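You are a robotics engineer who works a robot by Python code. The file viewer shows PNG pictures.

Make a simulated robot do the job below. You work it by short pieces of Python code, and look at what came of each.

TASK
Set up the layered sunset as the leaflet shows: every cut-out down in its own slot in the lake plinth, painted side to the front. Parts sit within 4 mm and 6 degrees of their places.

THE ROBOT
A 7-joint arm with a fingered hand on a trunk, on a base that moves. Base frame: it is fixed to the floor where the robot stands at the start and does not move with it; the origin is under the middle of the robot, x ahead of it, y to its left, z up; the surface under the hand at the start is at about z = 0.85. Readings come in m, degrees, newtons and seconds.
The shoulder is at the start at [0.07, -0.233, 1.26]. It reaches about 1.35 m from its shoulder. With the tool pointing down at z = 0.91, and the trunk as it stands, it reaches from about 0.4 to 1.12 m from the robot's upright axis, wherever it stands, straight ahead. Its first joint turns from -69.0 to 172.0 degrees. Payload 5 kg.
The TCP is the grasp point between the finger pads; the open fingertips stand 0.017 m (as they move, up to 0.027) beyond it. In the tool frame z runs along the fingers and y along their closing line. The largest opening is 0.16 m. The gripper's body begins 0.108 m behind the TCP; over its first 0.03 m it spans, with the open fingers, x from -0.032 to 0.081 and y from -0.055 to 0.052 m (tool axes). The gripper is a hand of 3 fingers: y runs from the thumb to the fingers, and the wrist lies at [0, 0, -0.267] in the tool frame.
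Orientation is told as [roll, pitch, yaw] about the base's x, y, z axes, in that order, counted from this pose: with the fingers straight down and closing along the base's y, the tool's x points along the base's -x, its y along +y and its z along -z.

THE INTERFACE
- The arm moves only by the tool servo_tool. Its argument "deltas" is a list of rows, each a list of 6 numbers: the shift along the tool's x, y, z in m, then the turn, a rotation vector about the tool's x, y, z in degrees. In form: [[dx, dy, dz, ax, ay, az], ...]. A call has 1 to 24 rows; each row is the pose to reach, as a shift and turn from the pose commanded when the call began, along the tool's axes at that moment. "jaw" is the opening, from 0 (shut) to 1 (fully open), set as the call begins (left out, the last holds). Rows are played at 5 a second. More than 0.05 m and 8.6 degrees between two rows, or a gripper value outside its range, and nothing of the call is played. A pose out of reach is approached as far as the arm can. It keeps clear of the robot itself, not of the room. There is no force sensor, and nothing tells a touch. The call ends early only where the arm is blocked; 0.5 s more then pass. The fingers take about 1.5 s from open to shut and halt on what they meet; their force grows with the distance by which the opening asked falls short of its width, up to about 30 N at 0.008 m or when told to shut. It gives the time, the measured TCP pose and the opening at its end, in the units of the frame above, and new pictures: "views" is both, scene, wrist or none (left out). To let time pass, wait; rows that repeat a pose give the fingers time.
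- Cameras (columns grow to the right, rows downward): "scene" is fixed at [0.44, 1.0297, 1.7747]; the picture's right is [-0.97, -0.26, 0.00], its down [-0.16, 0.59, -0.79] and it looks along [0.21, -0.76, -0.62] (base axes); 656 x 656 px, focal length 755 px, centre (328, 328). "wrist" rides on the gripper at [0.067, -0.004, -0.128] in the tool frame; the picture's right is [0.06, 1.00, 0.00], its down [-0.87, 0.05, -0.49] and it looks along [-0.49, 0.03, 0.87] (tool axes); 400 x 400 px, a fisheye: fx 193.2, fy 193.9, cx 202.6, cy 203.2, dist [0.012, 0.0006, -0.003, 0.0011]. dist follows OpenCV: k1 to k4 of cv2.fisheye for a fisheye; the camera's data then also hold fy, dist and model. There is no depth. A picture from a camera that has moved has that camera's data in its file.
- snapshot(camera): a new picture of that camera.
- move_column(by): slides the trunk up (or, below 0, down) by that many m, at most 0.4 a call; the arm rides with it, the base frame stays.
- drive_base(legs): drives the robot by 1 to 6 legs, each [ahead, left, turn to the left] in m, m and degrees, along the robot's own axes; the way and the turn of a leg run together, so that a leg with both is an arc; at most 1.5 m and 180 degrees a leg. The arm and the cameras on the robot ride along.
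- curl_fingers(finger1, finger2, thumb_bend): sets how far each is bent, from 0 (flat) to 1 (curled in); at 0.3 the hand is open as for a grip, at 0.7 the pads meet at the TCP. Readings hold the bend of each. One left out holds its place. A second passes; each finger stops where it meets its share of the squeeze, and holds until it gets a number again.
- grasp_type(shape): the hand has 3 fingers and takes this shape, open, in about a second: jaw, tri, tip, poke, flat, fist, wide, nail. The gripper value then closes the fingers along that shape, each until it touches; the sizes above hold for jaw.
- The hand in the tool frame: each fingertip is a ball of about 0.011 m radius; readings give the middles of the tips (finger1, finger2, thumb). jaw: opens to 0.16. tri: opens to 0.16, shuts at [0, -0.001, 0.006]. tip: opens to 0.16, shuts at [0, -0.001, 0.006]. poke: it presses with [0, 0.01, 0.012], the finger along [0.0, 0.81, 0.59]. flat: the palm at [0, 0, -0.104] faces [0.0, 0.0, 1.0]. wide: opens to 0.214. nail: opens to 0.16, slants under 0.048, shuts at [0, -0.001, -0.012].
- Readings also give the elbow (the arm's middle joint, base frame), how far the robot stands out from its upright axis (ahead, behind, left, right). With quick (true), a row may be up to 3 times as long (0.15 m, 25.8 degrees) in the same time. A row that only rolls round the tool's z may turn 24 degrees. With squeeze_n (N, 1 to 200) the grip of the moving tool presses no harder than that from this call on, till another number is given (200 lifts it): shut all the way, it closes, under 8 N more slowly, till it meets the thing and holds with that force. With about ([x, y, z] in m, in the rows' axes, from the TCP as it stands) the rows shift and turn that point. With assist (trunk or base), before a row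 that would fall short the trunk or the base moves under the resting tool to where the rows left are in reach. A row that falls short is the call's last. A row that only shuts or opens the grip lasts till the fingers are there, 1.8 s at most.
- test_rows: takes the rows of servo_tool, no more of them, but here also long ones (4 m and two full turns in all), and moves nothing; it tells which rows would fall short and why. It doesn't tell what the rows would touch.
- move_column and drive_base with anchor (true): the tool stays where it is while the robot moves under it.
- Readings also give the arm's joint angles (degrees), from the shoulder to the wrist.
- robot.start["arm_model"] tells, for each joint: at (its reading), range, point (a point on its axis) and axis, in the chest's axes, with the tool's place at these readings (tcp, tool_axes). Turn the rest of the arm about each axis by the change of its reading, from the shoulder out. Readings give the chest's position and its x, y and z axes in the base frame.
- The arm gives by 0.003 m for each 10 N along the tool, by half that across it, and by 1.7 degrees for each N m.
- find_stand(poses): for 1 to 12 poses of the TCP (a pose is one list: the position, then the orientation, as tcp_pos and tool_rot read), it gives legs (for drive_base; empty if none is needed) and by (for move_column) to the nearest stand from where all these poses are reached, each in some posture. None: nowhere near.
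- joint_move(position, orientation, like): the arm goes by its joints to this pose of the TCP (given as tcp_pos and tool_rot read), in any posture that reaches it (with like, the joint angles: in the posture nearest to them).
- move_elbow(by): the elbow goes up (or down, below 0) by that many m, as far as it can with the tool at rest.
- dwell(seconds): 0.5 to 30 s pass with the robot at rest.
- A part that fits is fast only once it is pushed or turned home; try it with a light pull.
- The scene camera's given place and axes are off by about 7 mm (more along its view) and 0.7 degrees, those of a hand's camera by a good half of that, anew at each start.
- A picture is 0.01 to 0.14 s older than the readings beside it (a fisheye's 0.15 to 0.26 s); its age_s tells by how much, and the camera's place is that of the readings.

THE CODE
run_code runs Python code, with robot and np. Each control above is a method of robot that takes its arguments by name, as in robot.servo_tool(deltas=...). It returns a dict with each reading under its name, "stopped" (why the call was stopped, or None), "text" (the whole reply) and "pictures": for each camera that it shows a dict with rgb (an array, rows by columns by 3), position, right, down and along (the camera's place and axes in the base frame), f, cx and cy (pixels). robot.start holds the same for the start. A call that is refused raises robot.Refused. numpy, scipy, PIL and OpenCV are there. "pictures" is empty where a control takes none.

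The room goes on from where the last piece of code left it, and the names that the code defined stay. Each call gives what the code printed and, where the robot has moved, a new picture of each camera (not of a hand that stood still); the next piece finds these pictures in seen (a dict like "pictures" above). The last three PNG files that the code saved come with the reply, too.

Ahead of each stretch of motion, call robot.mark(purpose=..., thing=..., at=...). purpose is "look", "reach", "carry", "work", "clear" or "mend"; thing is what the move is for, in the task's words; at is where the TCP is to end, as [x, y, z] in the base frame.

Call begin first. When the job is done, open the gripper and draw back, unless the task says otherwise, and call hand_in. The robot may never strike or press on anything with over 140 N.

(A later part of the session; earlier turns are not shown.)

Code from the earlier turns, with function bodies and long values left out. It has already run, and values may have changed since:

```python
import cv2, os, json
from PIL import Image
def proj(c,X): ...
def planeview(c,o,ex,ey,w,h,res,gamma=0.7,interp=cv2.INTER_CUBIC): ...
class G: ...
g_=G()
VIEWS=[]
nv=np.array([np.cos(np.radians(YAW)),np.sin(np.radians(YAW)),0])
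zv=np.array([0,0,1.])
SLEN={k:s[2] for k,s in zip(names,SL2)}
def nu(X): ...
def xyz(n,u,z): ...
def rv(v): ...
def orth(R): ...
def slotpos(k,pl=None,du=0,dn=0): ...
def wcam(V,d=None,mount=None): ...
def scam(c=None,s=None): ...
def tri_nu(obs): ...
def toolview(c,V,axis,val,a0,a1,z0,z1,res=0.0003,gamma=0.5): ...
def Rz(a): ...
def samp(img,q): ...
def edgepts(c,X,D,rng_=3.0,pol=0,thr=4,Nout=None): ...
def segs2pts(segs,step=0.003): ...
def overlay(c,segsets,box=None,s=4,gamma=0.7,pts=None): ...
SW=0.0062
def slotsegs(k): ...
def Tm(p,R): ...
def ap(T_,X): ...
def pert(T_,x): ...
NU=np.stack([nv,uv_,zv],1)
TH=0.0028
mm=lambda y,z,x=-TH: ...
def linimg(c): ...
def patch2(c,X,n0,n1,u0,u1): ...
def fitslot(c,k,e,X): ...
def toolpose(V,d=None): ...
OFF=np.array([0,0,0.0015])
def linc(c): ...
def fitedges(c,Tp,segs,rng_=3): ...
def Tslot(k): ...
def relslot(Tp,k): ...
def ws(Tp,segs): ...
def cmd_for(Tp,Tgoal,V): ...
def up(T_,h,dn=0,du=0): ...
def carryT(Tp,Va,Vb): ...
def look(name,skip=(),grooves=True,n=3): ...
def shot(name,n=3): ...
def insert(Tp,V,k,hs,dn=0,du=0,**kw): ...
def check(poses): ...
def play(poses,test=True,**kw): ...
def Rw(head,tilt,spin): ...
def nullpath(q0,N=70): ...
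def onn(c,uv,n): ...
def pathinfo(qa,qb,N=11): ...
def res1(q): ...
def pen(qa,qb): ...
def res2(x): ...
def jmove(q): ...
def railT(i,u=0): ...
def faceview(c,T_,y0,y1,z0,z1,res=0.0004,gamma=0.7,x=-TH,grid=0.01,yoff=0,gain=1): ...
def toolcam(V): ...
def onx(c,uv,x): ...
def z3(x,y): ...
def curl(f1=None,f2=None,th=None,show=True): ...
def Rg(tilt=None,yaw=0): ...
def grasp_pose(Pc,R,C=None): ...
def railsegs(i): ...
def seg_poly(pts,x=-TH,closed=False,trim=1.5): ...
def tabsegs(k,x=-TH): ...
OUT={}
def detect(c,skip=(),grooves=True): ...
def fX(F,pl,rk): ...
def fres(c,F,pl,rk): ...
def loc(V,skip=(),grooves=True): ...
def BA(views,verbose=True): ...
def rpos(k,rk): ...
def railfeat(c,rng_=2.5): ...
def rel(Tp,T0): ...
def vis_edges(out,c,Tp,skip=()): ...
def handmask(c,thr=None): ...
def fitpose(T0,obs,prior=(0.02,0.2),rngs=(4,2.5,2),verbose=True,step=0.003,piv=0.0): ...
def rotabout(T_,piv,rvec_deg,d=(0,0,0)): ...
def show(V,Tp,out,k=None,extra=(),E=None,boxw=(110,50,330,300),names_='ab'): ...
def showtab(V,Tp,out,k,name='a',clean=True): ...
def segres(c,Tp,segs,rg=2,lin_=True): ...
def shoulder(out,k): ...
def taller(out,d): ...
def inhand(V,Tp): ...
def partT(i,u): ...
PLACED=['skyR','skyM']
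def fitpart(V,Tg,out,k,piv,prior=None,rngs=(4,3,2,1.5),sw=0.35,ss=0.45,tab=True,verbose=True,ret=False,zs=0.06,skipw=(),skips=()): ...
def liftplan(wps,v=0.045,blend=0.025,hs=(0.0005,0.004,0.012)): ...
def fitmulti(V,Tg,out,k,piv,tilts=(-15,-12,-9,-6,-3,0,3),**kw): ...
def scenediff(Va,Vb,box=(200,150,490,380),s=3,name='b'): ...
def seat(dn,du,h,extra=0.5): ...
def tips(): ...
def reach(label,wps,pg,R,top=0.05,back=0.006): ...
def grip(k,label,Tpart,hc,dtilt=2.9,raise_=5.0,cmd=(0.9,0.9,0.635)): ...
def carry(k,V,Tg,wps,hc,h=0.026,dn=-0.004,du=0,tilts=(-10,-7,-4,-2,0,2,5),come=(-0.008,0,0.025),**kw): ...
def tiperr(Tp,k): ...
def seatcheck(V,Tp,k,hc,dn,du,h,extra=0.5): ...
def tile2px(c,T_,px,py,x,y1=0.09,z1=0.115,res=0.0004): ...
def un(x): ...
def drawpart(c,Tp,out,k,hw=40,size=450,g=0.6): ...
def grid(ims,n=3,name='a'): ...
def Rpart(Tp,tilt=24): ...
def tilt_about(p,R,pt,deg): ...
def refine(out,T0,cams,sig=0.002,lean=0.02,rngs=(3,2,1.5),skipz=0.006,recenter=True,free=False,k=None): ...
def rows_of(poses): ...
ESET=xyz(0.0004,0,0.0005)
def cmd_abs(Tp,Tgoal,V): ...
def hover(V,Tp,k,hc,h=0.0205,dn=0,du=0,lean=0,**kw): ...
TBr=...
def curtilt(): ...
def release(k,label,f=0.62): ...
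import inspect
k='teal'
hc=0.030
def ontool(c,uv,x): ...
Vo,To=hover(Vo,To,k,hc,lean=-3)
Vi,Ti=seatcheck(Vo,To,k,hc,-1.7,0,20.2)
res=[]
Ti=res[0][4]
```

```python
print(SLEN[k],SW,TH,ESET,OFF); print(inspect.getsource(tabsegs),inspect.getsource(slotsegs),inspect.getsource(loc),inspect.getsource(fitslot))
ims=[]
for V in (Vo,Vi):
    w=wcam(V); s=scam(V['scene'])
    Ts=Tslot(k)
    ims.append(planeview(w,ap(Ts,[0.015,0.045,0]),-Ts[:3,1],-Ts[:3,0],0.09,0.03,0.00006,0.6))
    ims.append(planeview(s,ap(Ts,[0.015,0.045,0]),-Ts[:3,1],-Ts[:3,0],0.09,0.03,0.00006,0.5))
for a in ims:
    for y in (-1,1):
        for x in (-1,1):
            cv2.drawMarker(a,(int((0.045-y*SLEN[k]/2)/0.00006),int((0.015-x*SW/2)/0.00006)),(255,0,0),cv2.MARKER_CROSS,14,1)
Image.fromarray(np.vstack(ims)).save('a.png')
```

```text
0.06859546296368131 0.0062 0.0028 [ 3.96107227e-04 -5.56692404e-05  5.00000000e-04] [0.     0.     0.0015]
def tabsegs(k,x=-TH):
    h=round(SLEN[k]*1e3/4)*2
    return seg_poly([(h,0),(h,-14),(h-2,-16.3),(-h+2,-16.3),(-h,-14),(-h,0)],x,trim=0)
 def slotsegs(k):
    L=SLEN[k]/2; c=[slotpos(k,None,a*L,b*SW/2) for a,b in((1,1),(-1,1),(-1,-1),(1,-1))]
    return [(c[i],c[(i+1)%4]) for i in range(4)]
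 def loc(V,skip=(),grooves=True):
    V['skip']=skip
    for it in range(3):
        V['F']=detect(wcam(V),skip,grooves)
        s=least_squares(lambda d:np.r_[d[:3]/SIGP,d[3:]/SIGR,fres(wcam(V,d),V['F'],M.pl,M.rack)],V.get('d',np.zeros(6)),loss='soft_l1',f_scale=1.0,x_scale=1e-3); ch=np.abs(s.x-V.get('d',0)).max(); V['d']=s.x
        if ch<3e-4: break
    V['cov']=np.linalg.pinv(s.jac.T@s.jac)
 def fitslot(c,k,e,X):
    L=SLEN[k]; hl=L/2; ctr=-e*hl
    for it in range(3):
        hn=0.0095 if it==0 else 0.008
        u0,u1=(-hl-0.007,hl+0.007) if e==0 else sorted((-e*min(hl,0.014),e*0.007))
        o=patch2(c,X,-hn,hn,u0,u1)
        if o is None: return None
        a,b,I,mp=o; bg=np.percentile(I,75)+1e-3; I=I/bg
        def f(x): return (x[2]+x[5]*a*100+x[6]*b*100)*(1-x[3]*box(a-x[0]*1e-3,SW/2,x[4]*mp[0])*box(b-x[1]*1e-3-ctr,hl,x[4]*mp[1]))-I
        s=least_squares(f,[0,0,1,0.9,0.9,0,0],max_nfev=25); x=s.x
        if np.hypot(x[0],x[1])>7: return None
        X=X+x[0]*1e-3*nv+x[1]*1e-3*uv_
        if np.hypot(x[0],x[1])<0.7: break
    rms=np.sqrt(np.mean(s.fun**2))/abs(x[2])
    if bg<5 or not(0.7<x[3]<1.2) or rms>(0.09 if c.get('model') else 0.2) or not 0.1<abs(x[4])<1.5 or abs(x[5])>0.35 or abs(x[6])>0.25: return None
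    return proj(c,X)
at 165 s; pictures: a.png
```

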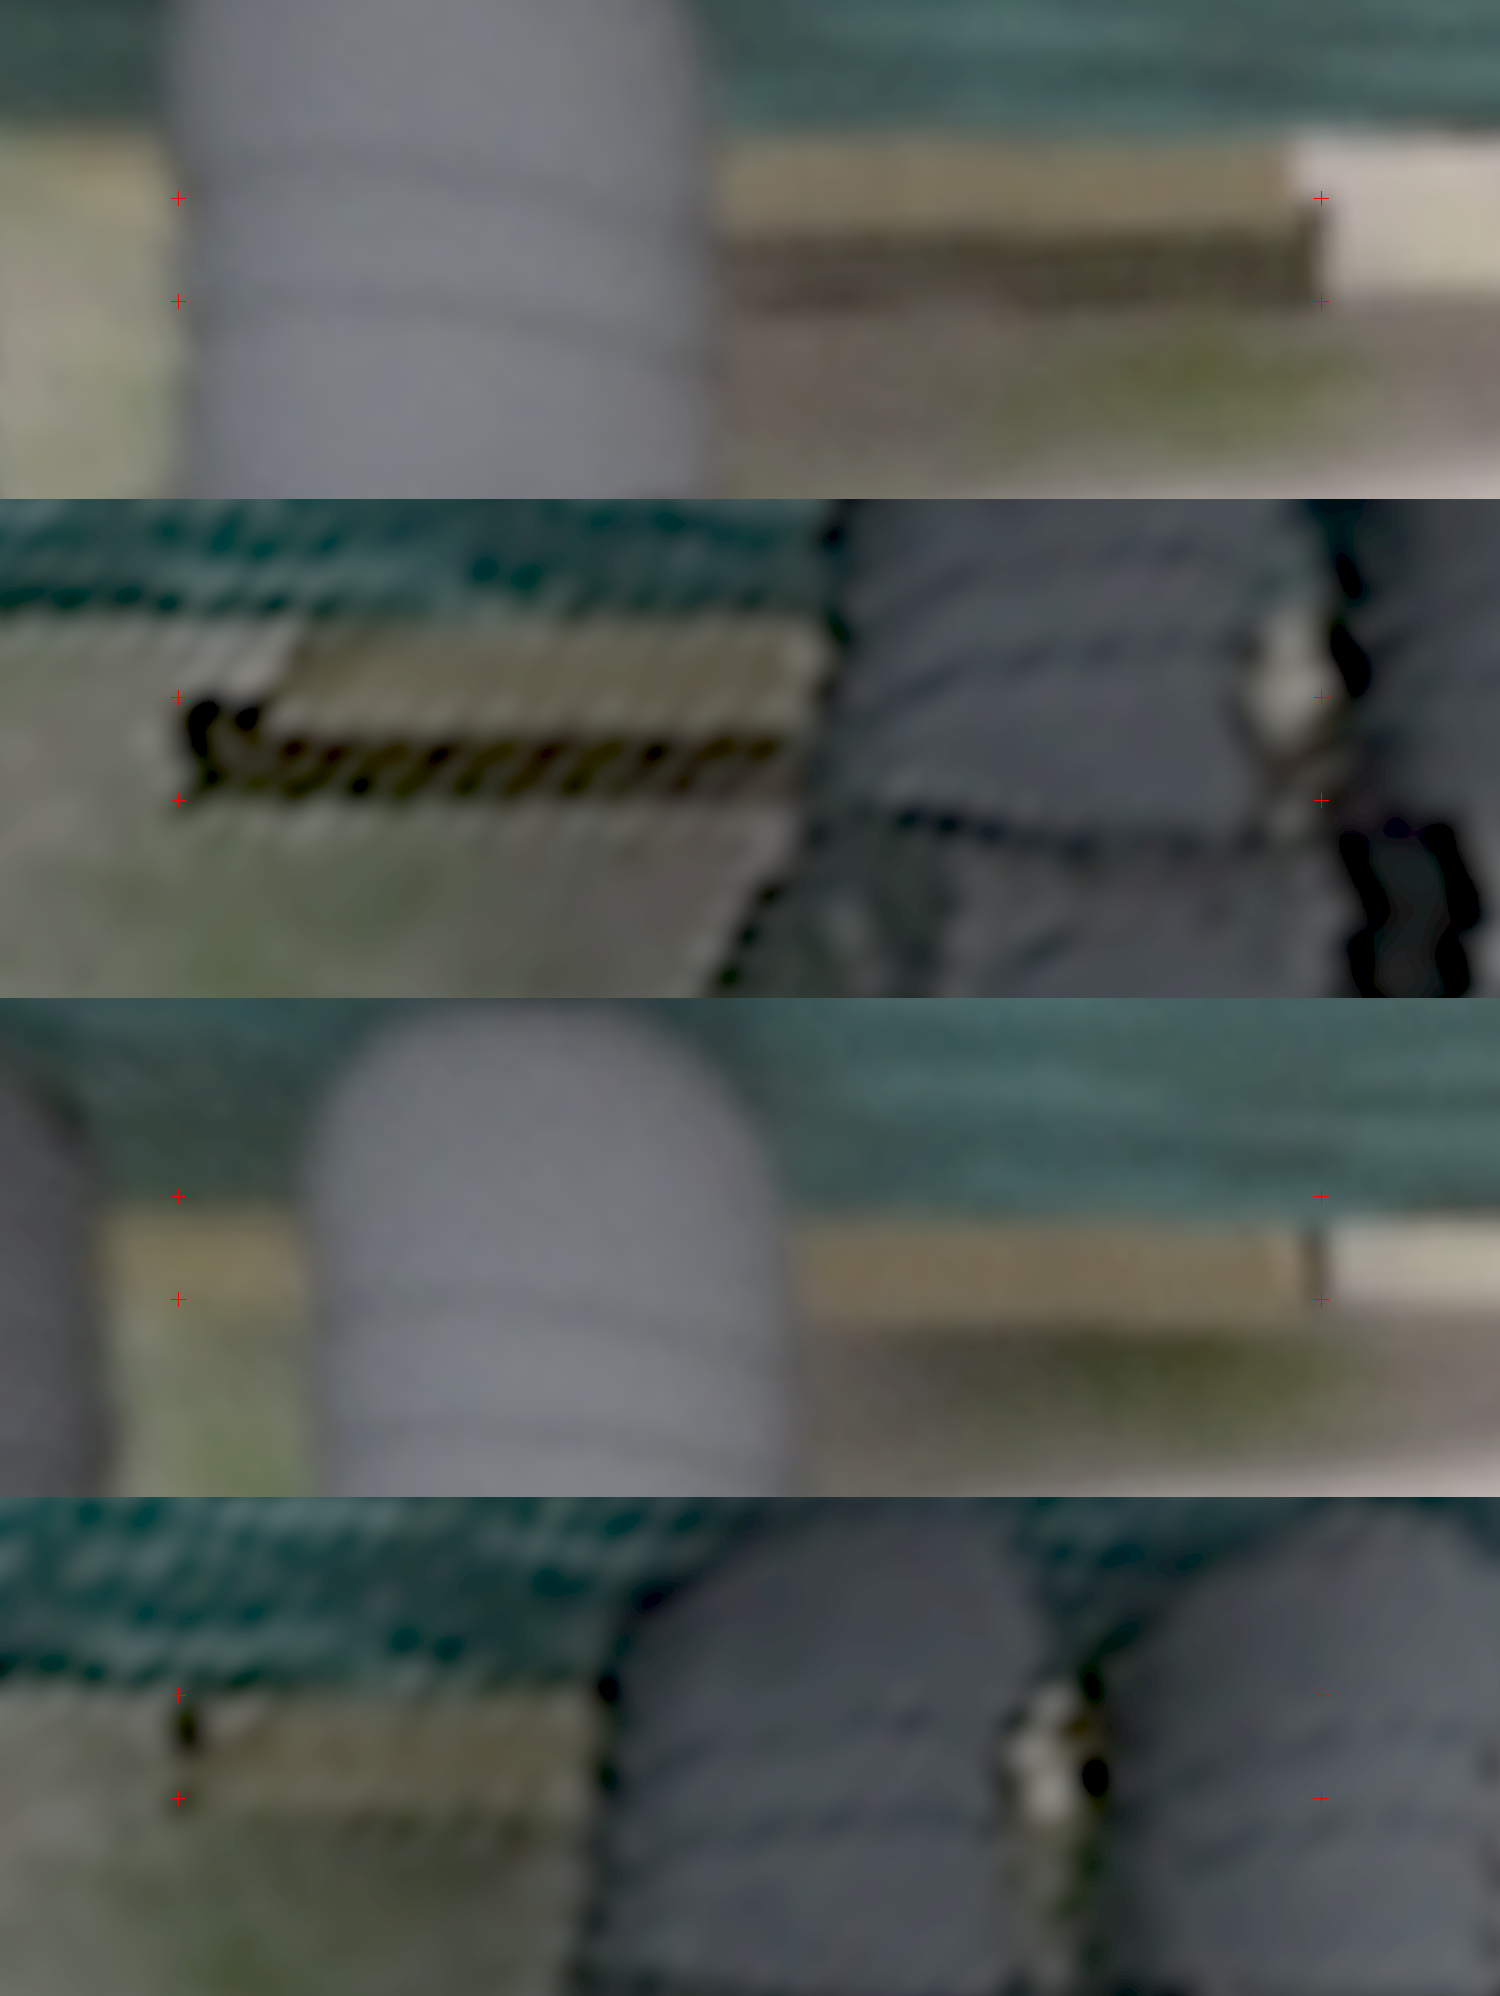

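```python
def slotview(V,k,hw=None,res=0.00006,hn=0.013):
    hw=hw or max(0.025,SLEN[k]/2+0.01); Ts=Tslot(k); ims=[]
    for c,gm in((wcam(V),0.6),(scam(V['scene']),0.5)):
        a=planeview(c,ap(Ts,[hn,hw,0]),-Ts[:3,1],-Ts[:3,0],2*hw,2*hn,res,gm).copy()
        for y in (-1,1):
            for x in (-1,1): cv2.drawMarker(a,(int((hw-y*SLEN[k]/2)/res),int((hn-x*SW/2)/res)),(255,0,0),cv2.MARKER_CROSS,14,1)
        d=c['position']-Ts[:3,3]; d=Ts[:3,:3].T@d; cv2.putText(a,'par n %.2f u %.2f'%(-d[0]/d[2],-d[1]/d[2]),(10,25),0,0.7,(255,255,0),2)
        ims.append(a)
    return np.vstack(ims)
robot.mark(purpose='mend',thing='teal hill',at=(slotpos(k)+0.02*zv).tolist())
p0=g_.p.copy(); play([(p0+0.002*zv,g_.R),(p0+xyz(0.0012,0,0.0035),g_.R)])
Vo=look('hover2_teal',skip=PLACED+[k]); tips()
To=fitpart(Vo,carryT(Ti,Vi,Vo),OUT[k],k,hc); print(relslot(To,k),tiperr(To,k))
Image.fromarray(slotview(Vo,k)).save('a.png')
```

```text
t 166.0 tcp [0.7768, 0.3113, 0.9078] [-21.8, 0.4, 81.8] err mm [-0.2 -0.6  0.6] [-0.1   0.13  0.12] w 0.0144 q [-46.4, 136.0, 26.3, 127.3, -51.8, -14.4, 5.6]
  (frames: 12)
hover2_teal feat 3 slots 3 rms 0.97 | vs cmd: vis [ 0.8 -0.5  0.4] [-0.15  0.1   0.  ] read [-0.1 -0.6  0.6] sd [0.2  0.28 0.37]
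bend [0.77, 0.78, 0.64] tips [[15.1, -4.0, -5.9], [-15.4, -4.8, -8.9], [-0.2, -26.2, 6.2]]
fit n [153, 118] med 0.45 shift [-1.7 -0.2 -1. ] [-0.09 -1.24 -0.19]
(array([-1.72, -0.73, 13.7 ]), array([ 1.51, -2.61, -0.16])) [-0.97 -0.3  -2.58]
at 166 s; pictures: scene, wrist, a.png
```

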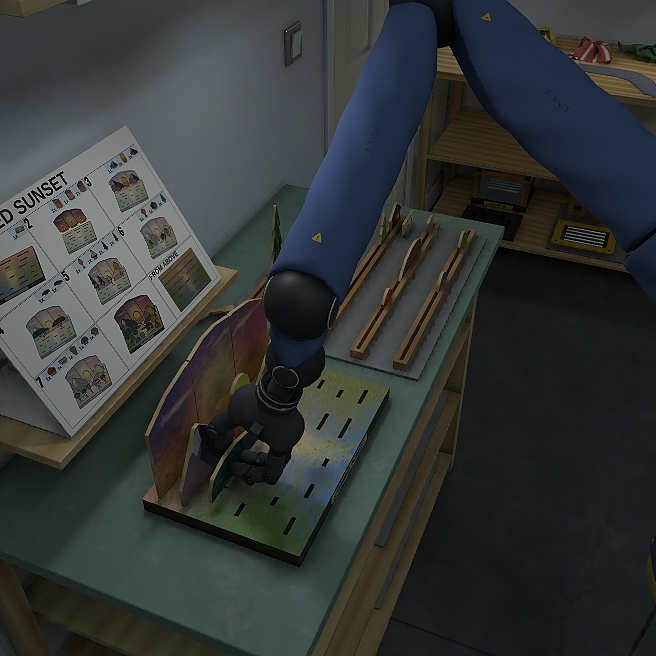

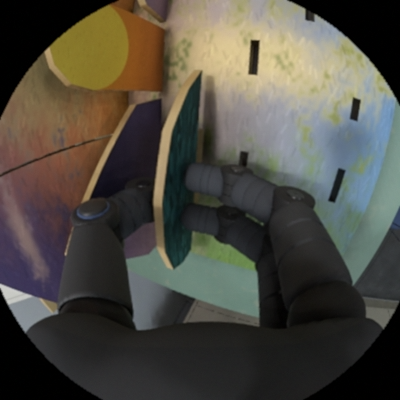

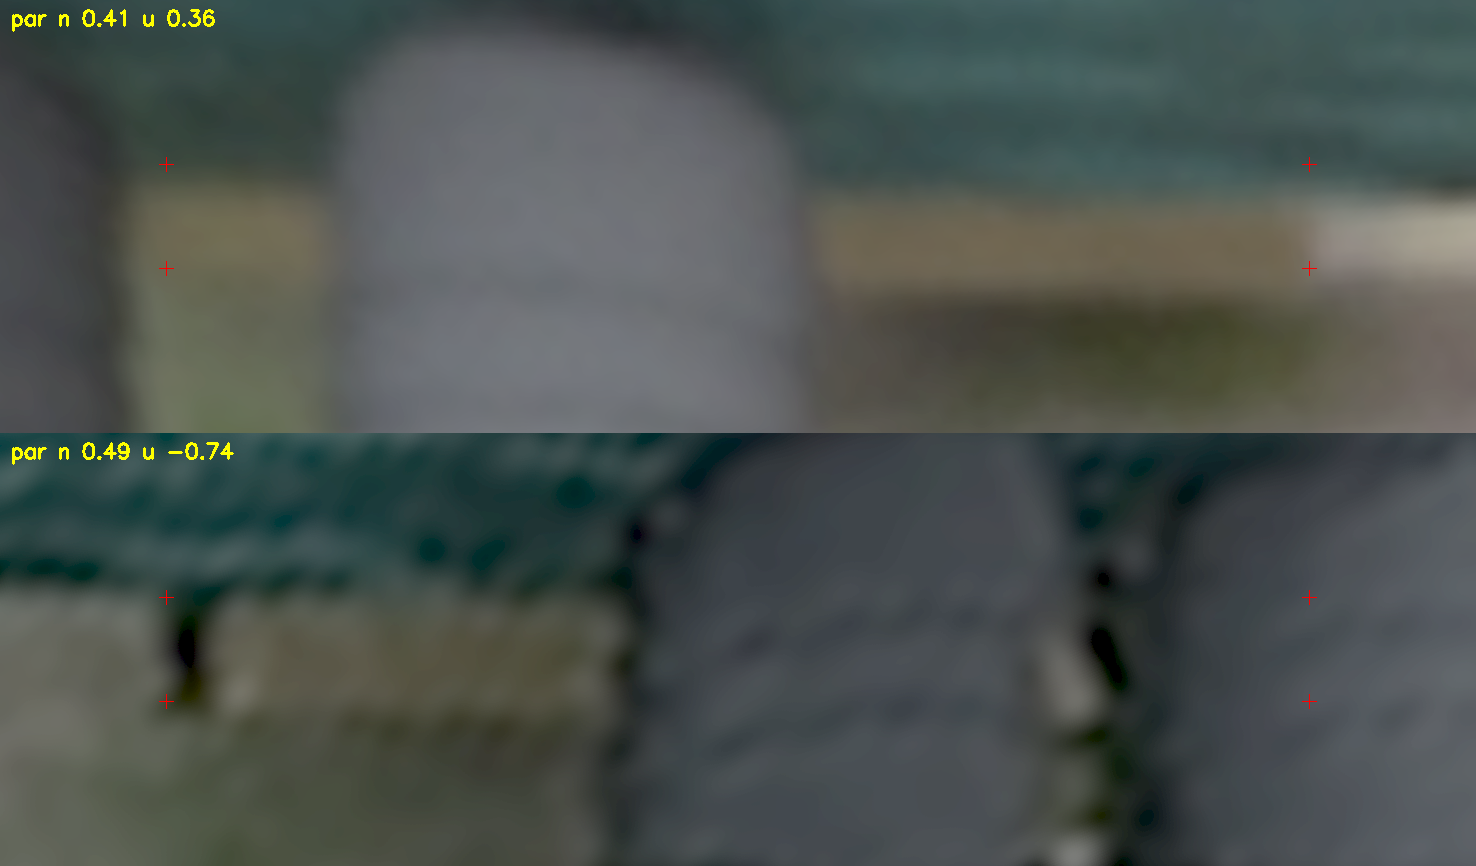

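```python
p0=g_.p.copy(); Rn=rv(nv*np.radians(-1.0))@g_.R
piv=ap(To,[0,0,-0.0135]); pn=piv+rv(nv*np.radians(-1.0))@(p0-piv)+xyz(0.0019,0.001,0.0015)
play([(p0+0.0015*zv,g_.R),(pn,Rn)])
Vp=Vo; Vo=look('hover3_teal',skip=PLACED+[k]); tips()
To=fitpart(Vo,carryT(To,Vp,Vo),OUT[k],k,hc); print(relslot(To,k),tiperr(To,k))
Image.fromarray(slotview(Vo,k)).save('a.png')
```

```text
t 166.7 tcp [0.7788, 0.3147, 0.9104] [-21.9, 1.1, 81.7] err mm [-0.2  1.5  1.8] [ 0.18 -0.    0.02] w 0.0141 q [-46.5, 136.9, 26.5, 127.1, -52.3, -14.1, 6.1]
  (frames: 12)
hover3_teal feat 3 slots 3 rms 0.99 | vs cmd: vis [ 0.  -0.4  1.4] [ 0.18 -0.01  0.03] read [-0.5  1.5  1.8] sd [0.19 0.3  0.37]
bend [0.77, 0.78, 0.64] tips [[15.1, -4.0, -5.9], [-15.1, -3.5, -9.5], [-0.2, -26.2, 6.2]]
fit n [148, 109] med 0.84 shift [-0.7  0.4 -1. ] [-0.32 -1.22 -0.15]
(array([-0.55,  1.01, 15.18]), array([ 0.53, -3.94, -0.28])) [ 0.57  1.16 -1.08]
at 167 s; pictures: scene, wrist, a.png
```

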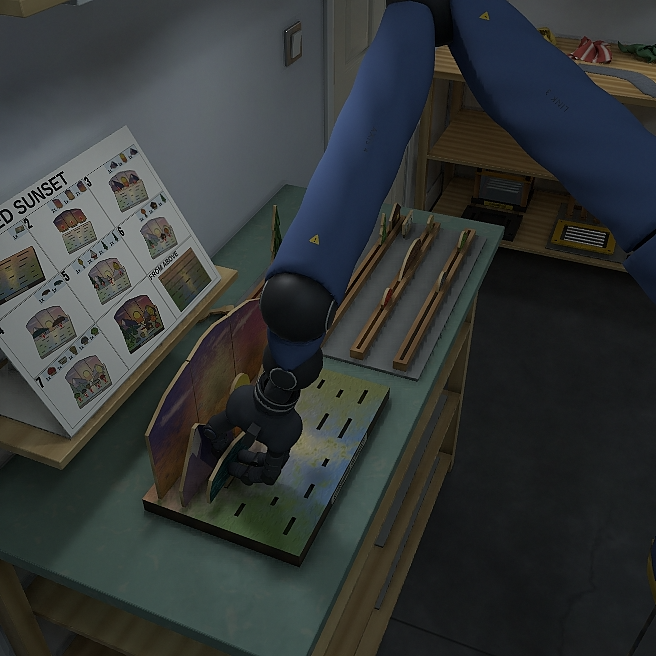

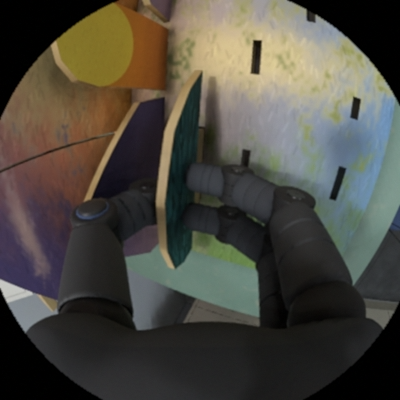

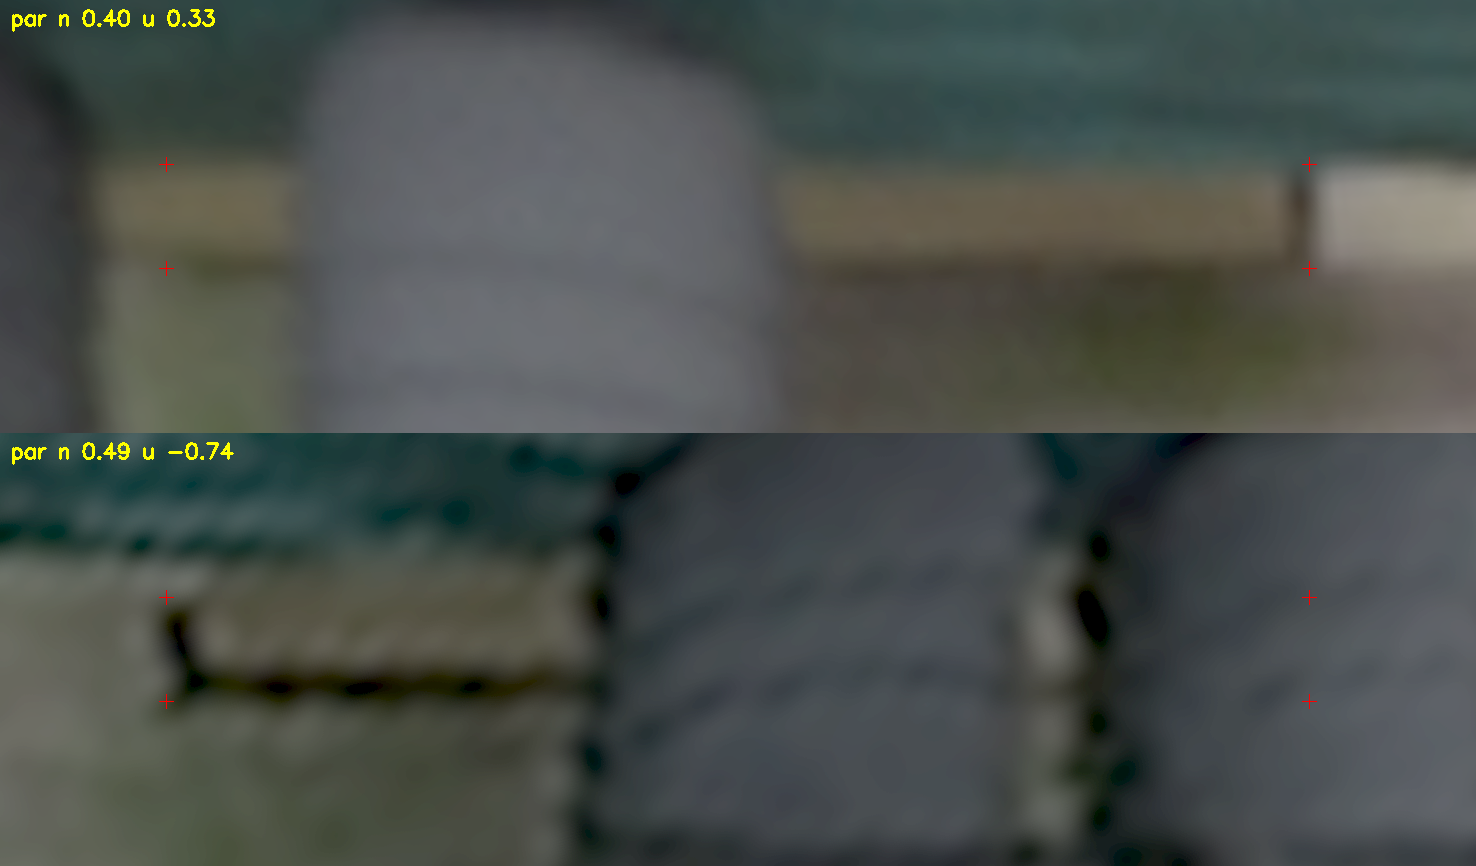

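```python
robot.mark(purpose='carry',thing='teal hill',at=(g_.p-0.019*zv).tolist())
seat(0.3,-0.2,17.5,0.3)
Vi=look('in2_teal',skip=PLACED+[k]); tips()
Ti=fitmulti(Vi,carryT(To,Vo,Vi),OUT[k],k,0.02,tilts=(-2,0,2,4),tab=False); print(relslot(Ti,k)); inhand(Vi,Ti)
Image.fromarray(slotview(Vi,k,hw=0.09,res=0.00012,hn=0.025)).save('a.png')
```

```text
t 168.5 tcp [0.7782, 0.3129, 0.8928] [-22.0, 1.2, 81.7] err mm [-1.1 -0.   2. ] [ 0.07 -0.09  0.02] w 0.0141 q [-48.3, 137.2, 26.2, 126.6, -51.3, -15.7, 6.1]
  (frames: 12)
in2_teal feat 4 slots 4 rms 1.16 | vs cmd: vis [ 0.6 -0.1  2.8] [ 0.05 -0.08  0.07] read [-1.1 -0.2  2. ] sd [0.14 0.23 0.34]
bend [0.77, 0.78, 0.64] tips [[14.6, -4.4, -5.0], [-15.1, -3.5, -9.5], [-0.2, -26.2, 6.2]]
[(np.float64(0.51), 4), (np.float64(0.51), 2), (np.float64(0.51), 0), (np.float64(0.51), -2)]
fit n [101, 72] med 0.36 shift [-0.1  0.1  0.2] [-0.37  0.05 -0.1 ]
(array([-0.12,  0.05,  0.22]), array([-1.98, -3.59,  0.21]))
in hand: tilt 18.4 yaw -0.8 C [  9.7 -13.8   1.2] h 19.8
at 169 s; pictures: scene, wrist, a.png
```

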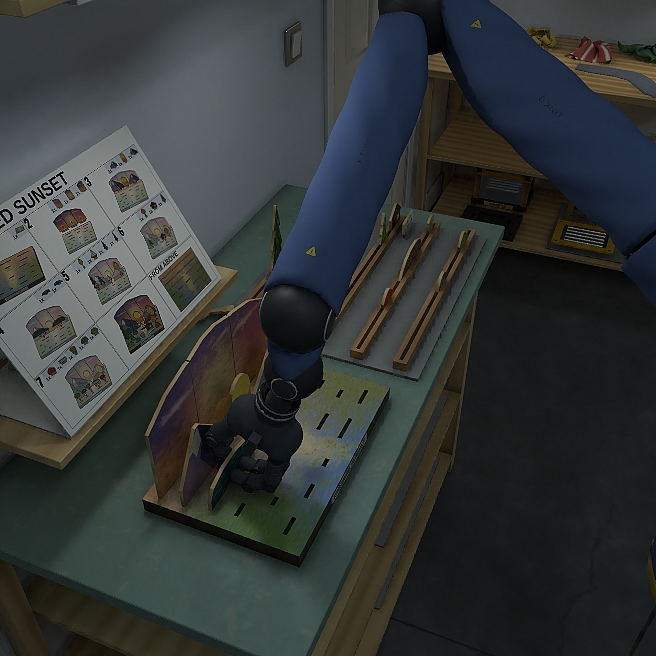

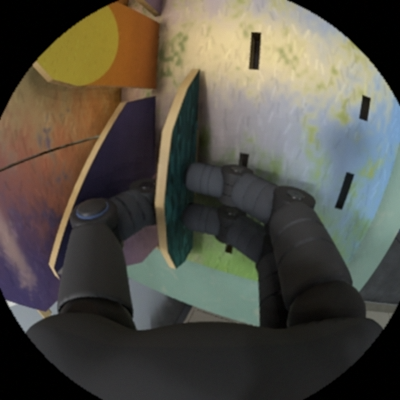

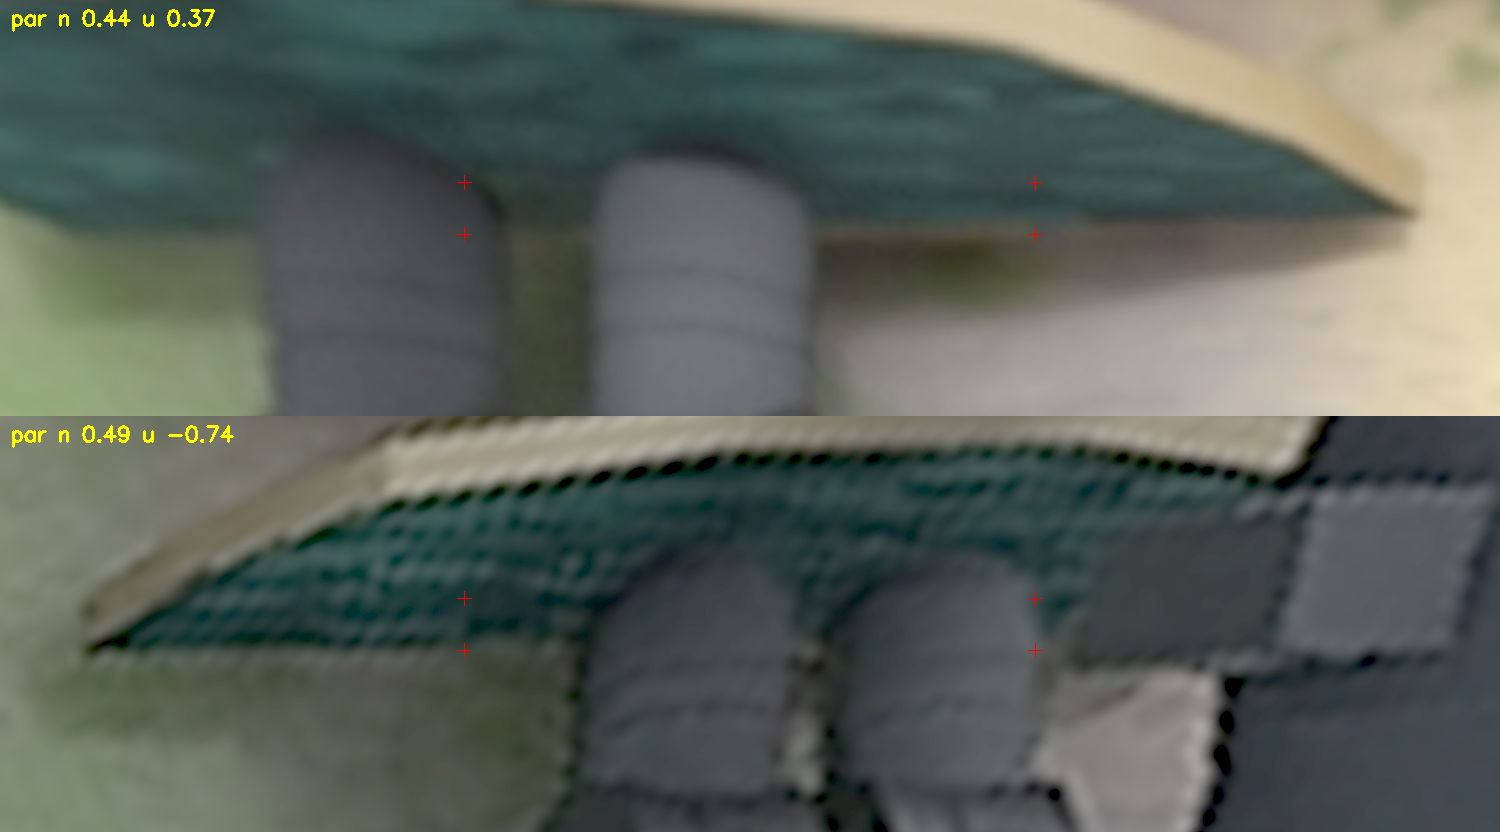

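```python
from matplotlib.path import Path as MPath
```

```text
Traceback (most recent call last):
  File "code95", line 1, in <module>
    from matplotlib.path import Path as MPath
ModuleNotFoundError: No module named 'matplotlib'
at 169 s; pictures: none, as the robot has not moved
```

```python
FB=[0.5,0.62,0.66,0.68,0.72,0.75,0.78]
FT=np.array([(50,6),(27,5.5),(19.1,4.4),(16.5,3.5),(9.4,0.5),(0.6,-3.8),(-4.5,-7.5)])
FD=np.array([(64,-11),(47.7,-7.7),(41.5,-8),(39,-8.5),(33,-9.5),(25.5,-11.5),(21,-13)])
FP=np.array([(66,-53),(58.6,-49.7),(56,-49.2),(54.8,-49),(52,-48.5),(49.5,-48.2),(47.5,-48)])
def handsph(f,th):
    S=[];I=lambda A:np.array([np.interp(f,FB,A[:,0]),np.interp(f,FB,A[:,1])])
    def cap(a,b,ra,rb,x,lab):
        n=max(2,int(np.linalg.norm(np.subtract(a,b))/4)+1)
        for t in np.linspace(0,1,n): p=np.array(a)*(1-t)+np.array(b)*t; S.append((x,p[0],p[1],ra*(1-t)+rb*t,lab))
    for x,l in((15,0),(-15,1)):
        cap(I(FT),I(FD),11,11,x,l*3); cap(I(FD),I(FP),11,12.5,x,l*3+1); cap(I(FP),(36,-104),12.5,13,x,l*3+2)
    d=(th-0.63)/0.03
    tt,td,tp=(-26+6.5*d,5.5),(-39.3+5*d,-11.5),(-58.8+2.4*d,-50)
    cap(tt,td,11,11.5,0,6); cap(td,tp,11.5,13,0,7); cap(tp,(-38,-100),13,14,0,8)
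    for y in(-25,-12,0,12,25):
        for z in(-136,-160): S.append((0,y,z,33,9))
    for z in(-190,-220,-250,-270): S.append((0,0,z,42 if z<-200 else 32,9))
    for x,z in((55,-140),(70,-142),(74,-150)): S.append((x,-4,z,18,10))
    return np.array(S)
HL=['f1 distal','f1 middle','f1 prox','f2 distal','f2 middle','f2 prox','th distal','th middle','th prox','palm','camera']
def polyd(P,Q):
    P=np.array(P,float); A,B=P,np.roll(P,-1,0); D=B-A; t=np.clip(((Q[:,None]-A)*D).sum(2)/np.maximum((D*D).sum(1),1e-9),0,1)
    d=np.linalg.norm(Q[:,None]-A-t[...,None]*D,axis=2).min(1)
    c=((A[:,1]>Q[:,1:2])!=(B[:,1]>Q[:,1:2]))&(Q[:,0:1]<D[:,0]*(Q[:,1:2]-A[:,1])/np.where(D[:,1]==0,1e-9,D[:,1])+A[:,0])
    return np.where(c.sum(1)%2==1,-d,d)
def plated(T_,P,half,X):
    L=ap(np.linalg.inv(T_),X)*1e3; a=polyd(P,L[:,1:]); b=np.abs(L[:,0])-half
    return np.hypot(np.maximum(a,0),np.maximum(b,0))+np.minimum(np.maximum(a,b),0)
def withtab(k): h=round(SLEN[k]*1e3/4)*2; return list(OUT[k])+[(-h,0),(-h,-16.3),(h,-16.3),(h,0)]
POSE={}
def world(skip=()):
    W={}
    for i in range(5): W['rail%d'%i]=(railT(i,-0.2),[(260,0),(260,-21),(-259,-21),(-259,0)],12.7)
    W['mat']=(Tm(xyz(0.8,0,0.8557),NU),[(900,0),(900,-50),(-900,-50),(-900,0)],300)
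    W['plinth']=(Tm(xyz(0.724,0.32,0.8778),NU),[(195,0),(195,-25),(-195,-25),(-195,0)],125)
    W['shelf']=(Tm(xyz(1.0,0.4,1.003),NU),[(308,0),(308,250),(-308,250),(-308,0)],99)
    for k in OUT:
        if k in PLACED: W[k]=(Tslot(k),OUT[k],2.8)
        elif k in POSE: W[k]=(POSE[k],withtab(k),2.8)
    return {k:v for k,v in W.items() if k not in skip}
def clear(poses,f,th,skip=(),held=None,lim=8,pr=True):
    S=handsph(f,th); res={}
    pp=[]
    for (p0,Ra),(p1,Rb) in zip(poses[:-1],poses[1:]):
        n=int(np.linalg.norm(p1-p0)/0.004)+1
        for t in np.arange(n)/n: pp.append((p0+(p1-p0)*t,orth(Ra*(1-t)+Rb*t)))
    pp.append(poses[-1])
    if held is not None:
        k,Hh=held; P=np.array(withtab(k),float); Q=np.vstack([P+(np.roll(P,-1,0)-P)*t for t in np.arange(6)/6])
        S=np.vstack([S,np.c_[ap(Hh,np.c_[0*Q[:,0],Q]*1e-3)*1e3,np.full(len(Q),2.8),np.full(len(Q),11)]]); skip=list(skip)+[k]
    X=np.vstack([p+S[:,:3]@R.T*1e-3 for p,R in pp]); rr=np.tile(S[:,3],len(pp))
    for nm,(T_,P,half) in world(skip).items():
        L=ap(np.linalg.inv(T_),X)*1e3; P=np.array(P,float); m=(np.abs(L[:,0])<half+45+lim)&(L[:,1:]>P.min(0)-45-lim).all(1)&(L[:,1:]<P.max(0)+45+lim).all(1)
        if not m.any(): continue
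        idx=np.where(m)[0]; d=plated(T_,P,half,X[idx])-rr[idx]; j=d.argmin()
        if d[j]<lim: res[nm]=(round(float(d[j]),1),(HL+['PART'])[int(S[idx[j]%len(S),4])],'%d/%d'%(idx[j]//len(S),len(pp)-1))
    if pr: print('clear f%.2f th%.2f'%(f,th),res)
    return res
print(list(OUT),list(SLEN))
POSE['brown']=TBr
for f,th in((0.78,0.63),(0.74,0.61),(0.72,0.61),(0.62,0.61)): clear([(g_.p,g_.R)],f,th)
print(OUT['brown'],nu(TBr[:3,3]),rel(TBr,partT(1,-0.263)),OUT['teal'])
print([(V['name'],(nu(V['p'])*1e3).round(0).tolist()) for V in VIEWS])
```

```text
['skyM', 'skyL', 'mtnA', 'sun', 'mtnB', 'teal', 'brown'] ['skyL', 'skyM', 'skyR', 'mtnA', 'sun', 'mtnB', 'teal', 'brown', 'pineT', 'pineM', 'boat', 'birch', 'pineS', 'cabin', 'gbush', 'orange', 'rock', 'reeds', 'fence', 'rbush']
clear f0.78 th0.63 {'plinth': (5.8, 'f2 distal', '0/0'), 'mtnA': (3.4, 'th middle', '0/0')}
clear f0.74 th0.61 {'plinth': (1.2, 'f2 distal', '0/0'), 'mtnA': (2.0, 'th middle', '0/0')}
clear f0.72 th0.61 {'plinth': (-2.4, 'f2 distal', '0/0'), 'mtnA': (2.0, 'th middle', '0/0')}
clear f0.62 th0.61 {'plinth': (-13.6, 'f2 distal', '0/0'), 'mtnA': (2.0, 'th middle', '0/0')}
[(np.float64(70.55510143087196), np.float64(0.0)), (np.float64(57.193832226716864), np.float64(18.903789872532307)), (np.float64(34.17463215029531), np.float64(35.93211500943616)), (np.float64(0.2539630569129363), np.float64(44.97336961315175)), (np.float64(-33.2524452264749), np.float64(45.020935028899316)), (np.float64(-59.34649046721727), np.float64(35.565188493720655)), (np.float64(-69.37899197276512), np.float64(20.45092057059808)), (np.float64(-69.30720976852349), np.float64(0.0))] [ 0.68583751 -0.26403391  0.87203671] (array([-0.23,  0.  ,  0.  ]), array([-0.  ,  0.45, -0.12])) [(81, 0), (81, 23.2), (70.1, 43.7), (39.6, 54.9), (1.1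, 54.8), (-37.8, 43.5), (-64.7, 22), (-79.5, 4), (-79.5, 0)]
[('start', [658.0, -362.0, 1130.0]), ('way1', [694.0, -35.0, 1100.0]), ('way2', [698.0, -39.0, 1099.0]), ('prepink', [898.0, -8.0, 930.0]), ('atpink', [895.0, -10.0, 878.0]), ('pinkheld', [895.0, -9.0, 879.0]), ('pinkup', [894.0, -9.0, 944.0]), ('pinkover', [819.0, 203.0, 988.0]), ('pinkover2', [819.0, 203.0, 988.0]), ('pinkover3', [839.0, 195.0, 975.0]), ('pinkin', [836.0, 196.0, 956.0]), ('way3', [749.0, 188.0, 1003.0]), ('way4', [743.0, -115.0, 1149.0]), ('way5', [808.0, -565.0, 1108.0]), ('way6', [837.0, -550.0, 1130.0]), ('curl1', [837.0, -549.0, 1130.0]), ('curl2', [916.0, -383.0, 1114.0]), ('curl3', [917.0, -384.0, 1116.0]), ('preM', [929.0, -382.0, 1078.0]), ('atM', [927.0, -384.0, 1028.0]), ('heldM', [928.0, -384.0, 1030.0]), ('upM', [932.0, -382.0, 1078.0]), ('overM', [808.0, 328.0, 1057.0]), ('overM2', [811.0, 322.0, 1047.0]), ('inM', [811.0, 322.0, 1030.0]), ('relM', [811.0, 322.0, 1032.0]), ('preL', [931.0, -242.0, 1062.0]), ('heldL', [925.0, -242.0, 1005.0]), ('overL', [808.0, 444.0, 1035.0]), ('overL2', [808.0, 443.0, 1030.0]), ('inL', [806.0, 440.0, 1011.0]), ('relL', [806.0, 440.0, 1011.0]), ('preA', [842.0, -269.0, 1014.0]), ('preSun', [763.0, -247.0, 999.0]), ('heldSun', [759.0, -248.0, 948.0]), ('overSun', [758.0, 312.0, 982.0]), ('overSun2', [772.0, 316.0, 970.0]), ('inSun', [771.0, 313.0, 949.0]), ('atA', [843.0, -268.0, 952.0]), ('held_mtnA', [843.0, -268.0, 952.0]), ('over_mtnA', [764.0, 438.0, 980.0]), ('hover_mtnA', [767.0, 441.0, 977.0]), ('in_mtnA', [766.0, 440.0, 955.0]), ('preB', [662.0, -343.0, 987.0]), ('held_mtnB', [663.0, -343.0, 935.0]), ('over_mtnB', [765.0, 190.0, 965.0]), ('hover_mtnB', [769.0, 197.0, 954.0]), ('in_mtnB', [772.0, 198.0, 935.0]), ('atTeal', [758.0, -103.0, 899.0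]), ('held_teal', [757.0, -102.0, 898.0]), ('held_teal2', [755.0, -101.0, 902.0]), ('chk', [755.0, -101.0, 902.0]), ('held_teal3', [756.0, -101.0, 910.0]), ('over_teal', [723.0, 418.0, 934.0]), ('hover_teal', [726.0, 419.0, 924.0]), ('in_teal', [726.0, 418.0, 905.0]), ('hover2_teal', [726.0, 416.0, 908.0]), ('hover3_teal', [727.0, 420.0, 910.0]), ('in2_teal', [727.0, 418.0, 893.0])]
at 169 s; pictures: none, as the robot has not moved
```

```python
GUESS=dict(pineT=(4,-0.125,160),pineM=(3,-0.416,113),birch=(3,-0.150,150),pineS=(2,-0.326,77),cabin=(2,-0.410,58),rbush=(1,-0.109,34),reeds=(1,-0.405,42),rock=(0,-0.212,31),gbush=(0,-0.377,39))
for kk,(i,u,h) in GUESS.items(): POSE[kk]=partT(i,u)
VN={V['name']:V for V in VIEWS}
def bestviews(T_,h,n=4,excl=(),back=False):
    sc=[]
    for V in VIEWS:
        if V['name'] in excl: continue
        c=wcam(V); X=ap(T_,np.array([[0,0,h*5e-4],[0,0.01,h*5e-4],[0,0,h*5e-4+0.01]])); 
        d=X[0]-c['position']; d/=np.linalg.norm(d)
        if d@c['along']<0.45: continue
        q=proj(c,X); qi=q[0].astype(int)
        if not(20<qi[0]<380 and 20<qi[1]<380) or handmask(c)[qi[1],qi[0]]: continue
        a=np.cross(np.r_[q[1]-q[0],0],np.r_[q[2]-q[0],0])[2]; front=ap(np.linalg.inv(T_),c['position'])[0]<0
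        if front or back: sc.append((abs(a),V['name'],V['p']))
    sc.sort(key=lambda r:-r[0]); o=[]
    for a,nm,p in sc:
        if all(np.linalg.norm(p-x[2])>0.03 for x in o): o.append((a,nm,p))
    return [(nm,round(a)) for a,nm,p in o[:n]]
for kk,(i,u,h) in GUESS.items(): print(kk,bestviews(POSE[kk],h,6,back=True))
def faces(kk,h,nms,hw=0.045,res=0.00025,T_=None):
    T_=POSE[kk] if T_ is None else T_
    ims=[]
    for nm in nms:
        c=scam(VN[nm[2:]]['scene']) if nm.startswith('s:') else wcam(VN[nm])
        x=-TH if ap(np.linalg.inv(T_),c['position'])[0]<0 else TH
        a=faceview(c,T_,-hw,hw,-0.02,h*1e-3+0.015,res,0.6,x); cv2.putText(a,nm,(40,45),0,0.5,(255,255,255),1); ims.append(a)
    return np.hstack(ims)
for kk,fn in(('pineT','a'),('birch','b'),('pineM','c')):
    h=GUESS[kk][2]; Image.fromarray(faces(kk,h,[x[0] for x in bestviews(POSE[kk],h,4)]+['s:in_mtnA' if kk!='pineM' else 's:in2_teal'])).save(fn+'.png')
```

```text
pineT [('pinkheld', 113), ('held_teal', 74), ('way4', 28), ('held_mtnA', 25), ('preA', 18), ('pinkover', 17)]
pineM [('preA', 24), ('way5', 22), ('start', 13), ('atM', 9), ('way2', 7), ('upM', 5)]
birch [('held_teal', 153), ('way4', 42), ('heldSun', 36), ('held_mtnA', 19), ('way2', 17), ('way3', 14)]
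pineS [('heldSun', 54), ('held_mtnB', 52), ('held_mtnA', 24), ('preSun', 23), ('preB', 23), ('preL', 21)]
cabin [('held_mtnB', 24), ('atM', 23), ('preSun', 18), ('held_mtnA', 18), ('upM', 15), ('way5', 11)]
rbush [('held_teal3', 26), ('heldL', 18), ('preL', 13), ('way1', 5)]
reeds [('preA', 26), ('curl2', 13), ('preSun', 9), ('start', 7), ('curl1', 5), ('way1', 2)]
rock [('held_mtnB', 47), ('heldSun', 37), ('preB', 28), ('preSun', 23), ('heldM', 14), ('preM', 12)]
gbush [('preB', 28), ('curl2', 14), ('way2', 1), ('start', 1)]
at 169 s; pictures: a.png, b.png, c.png
```

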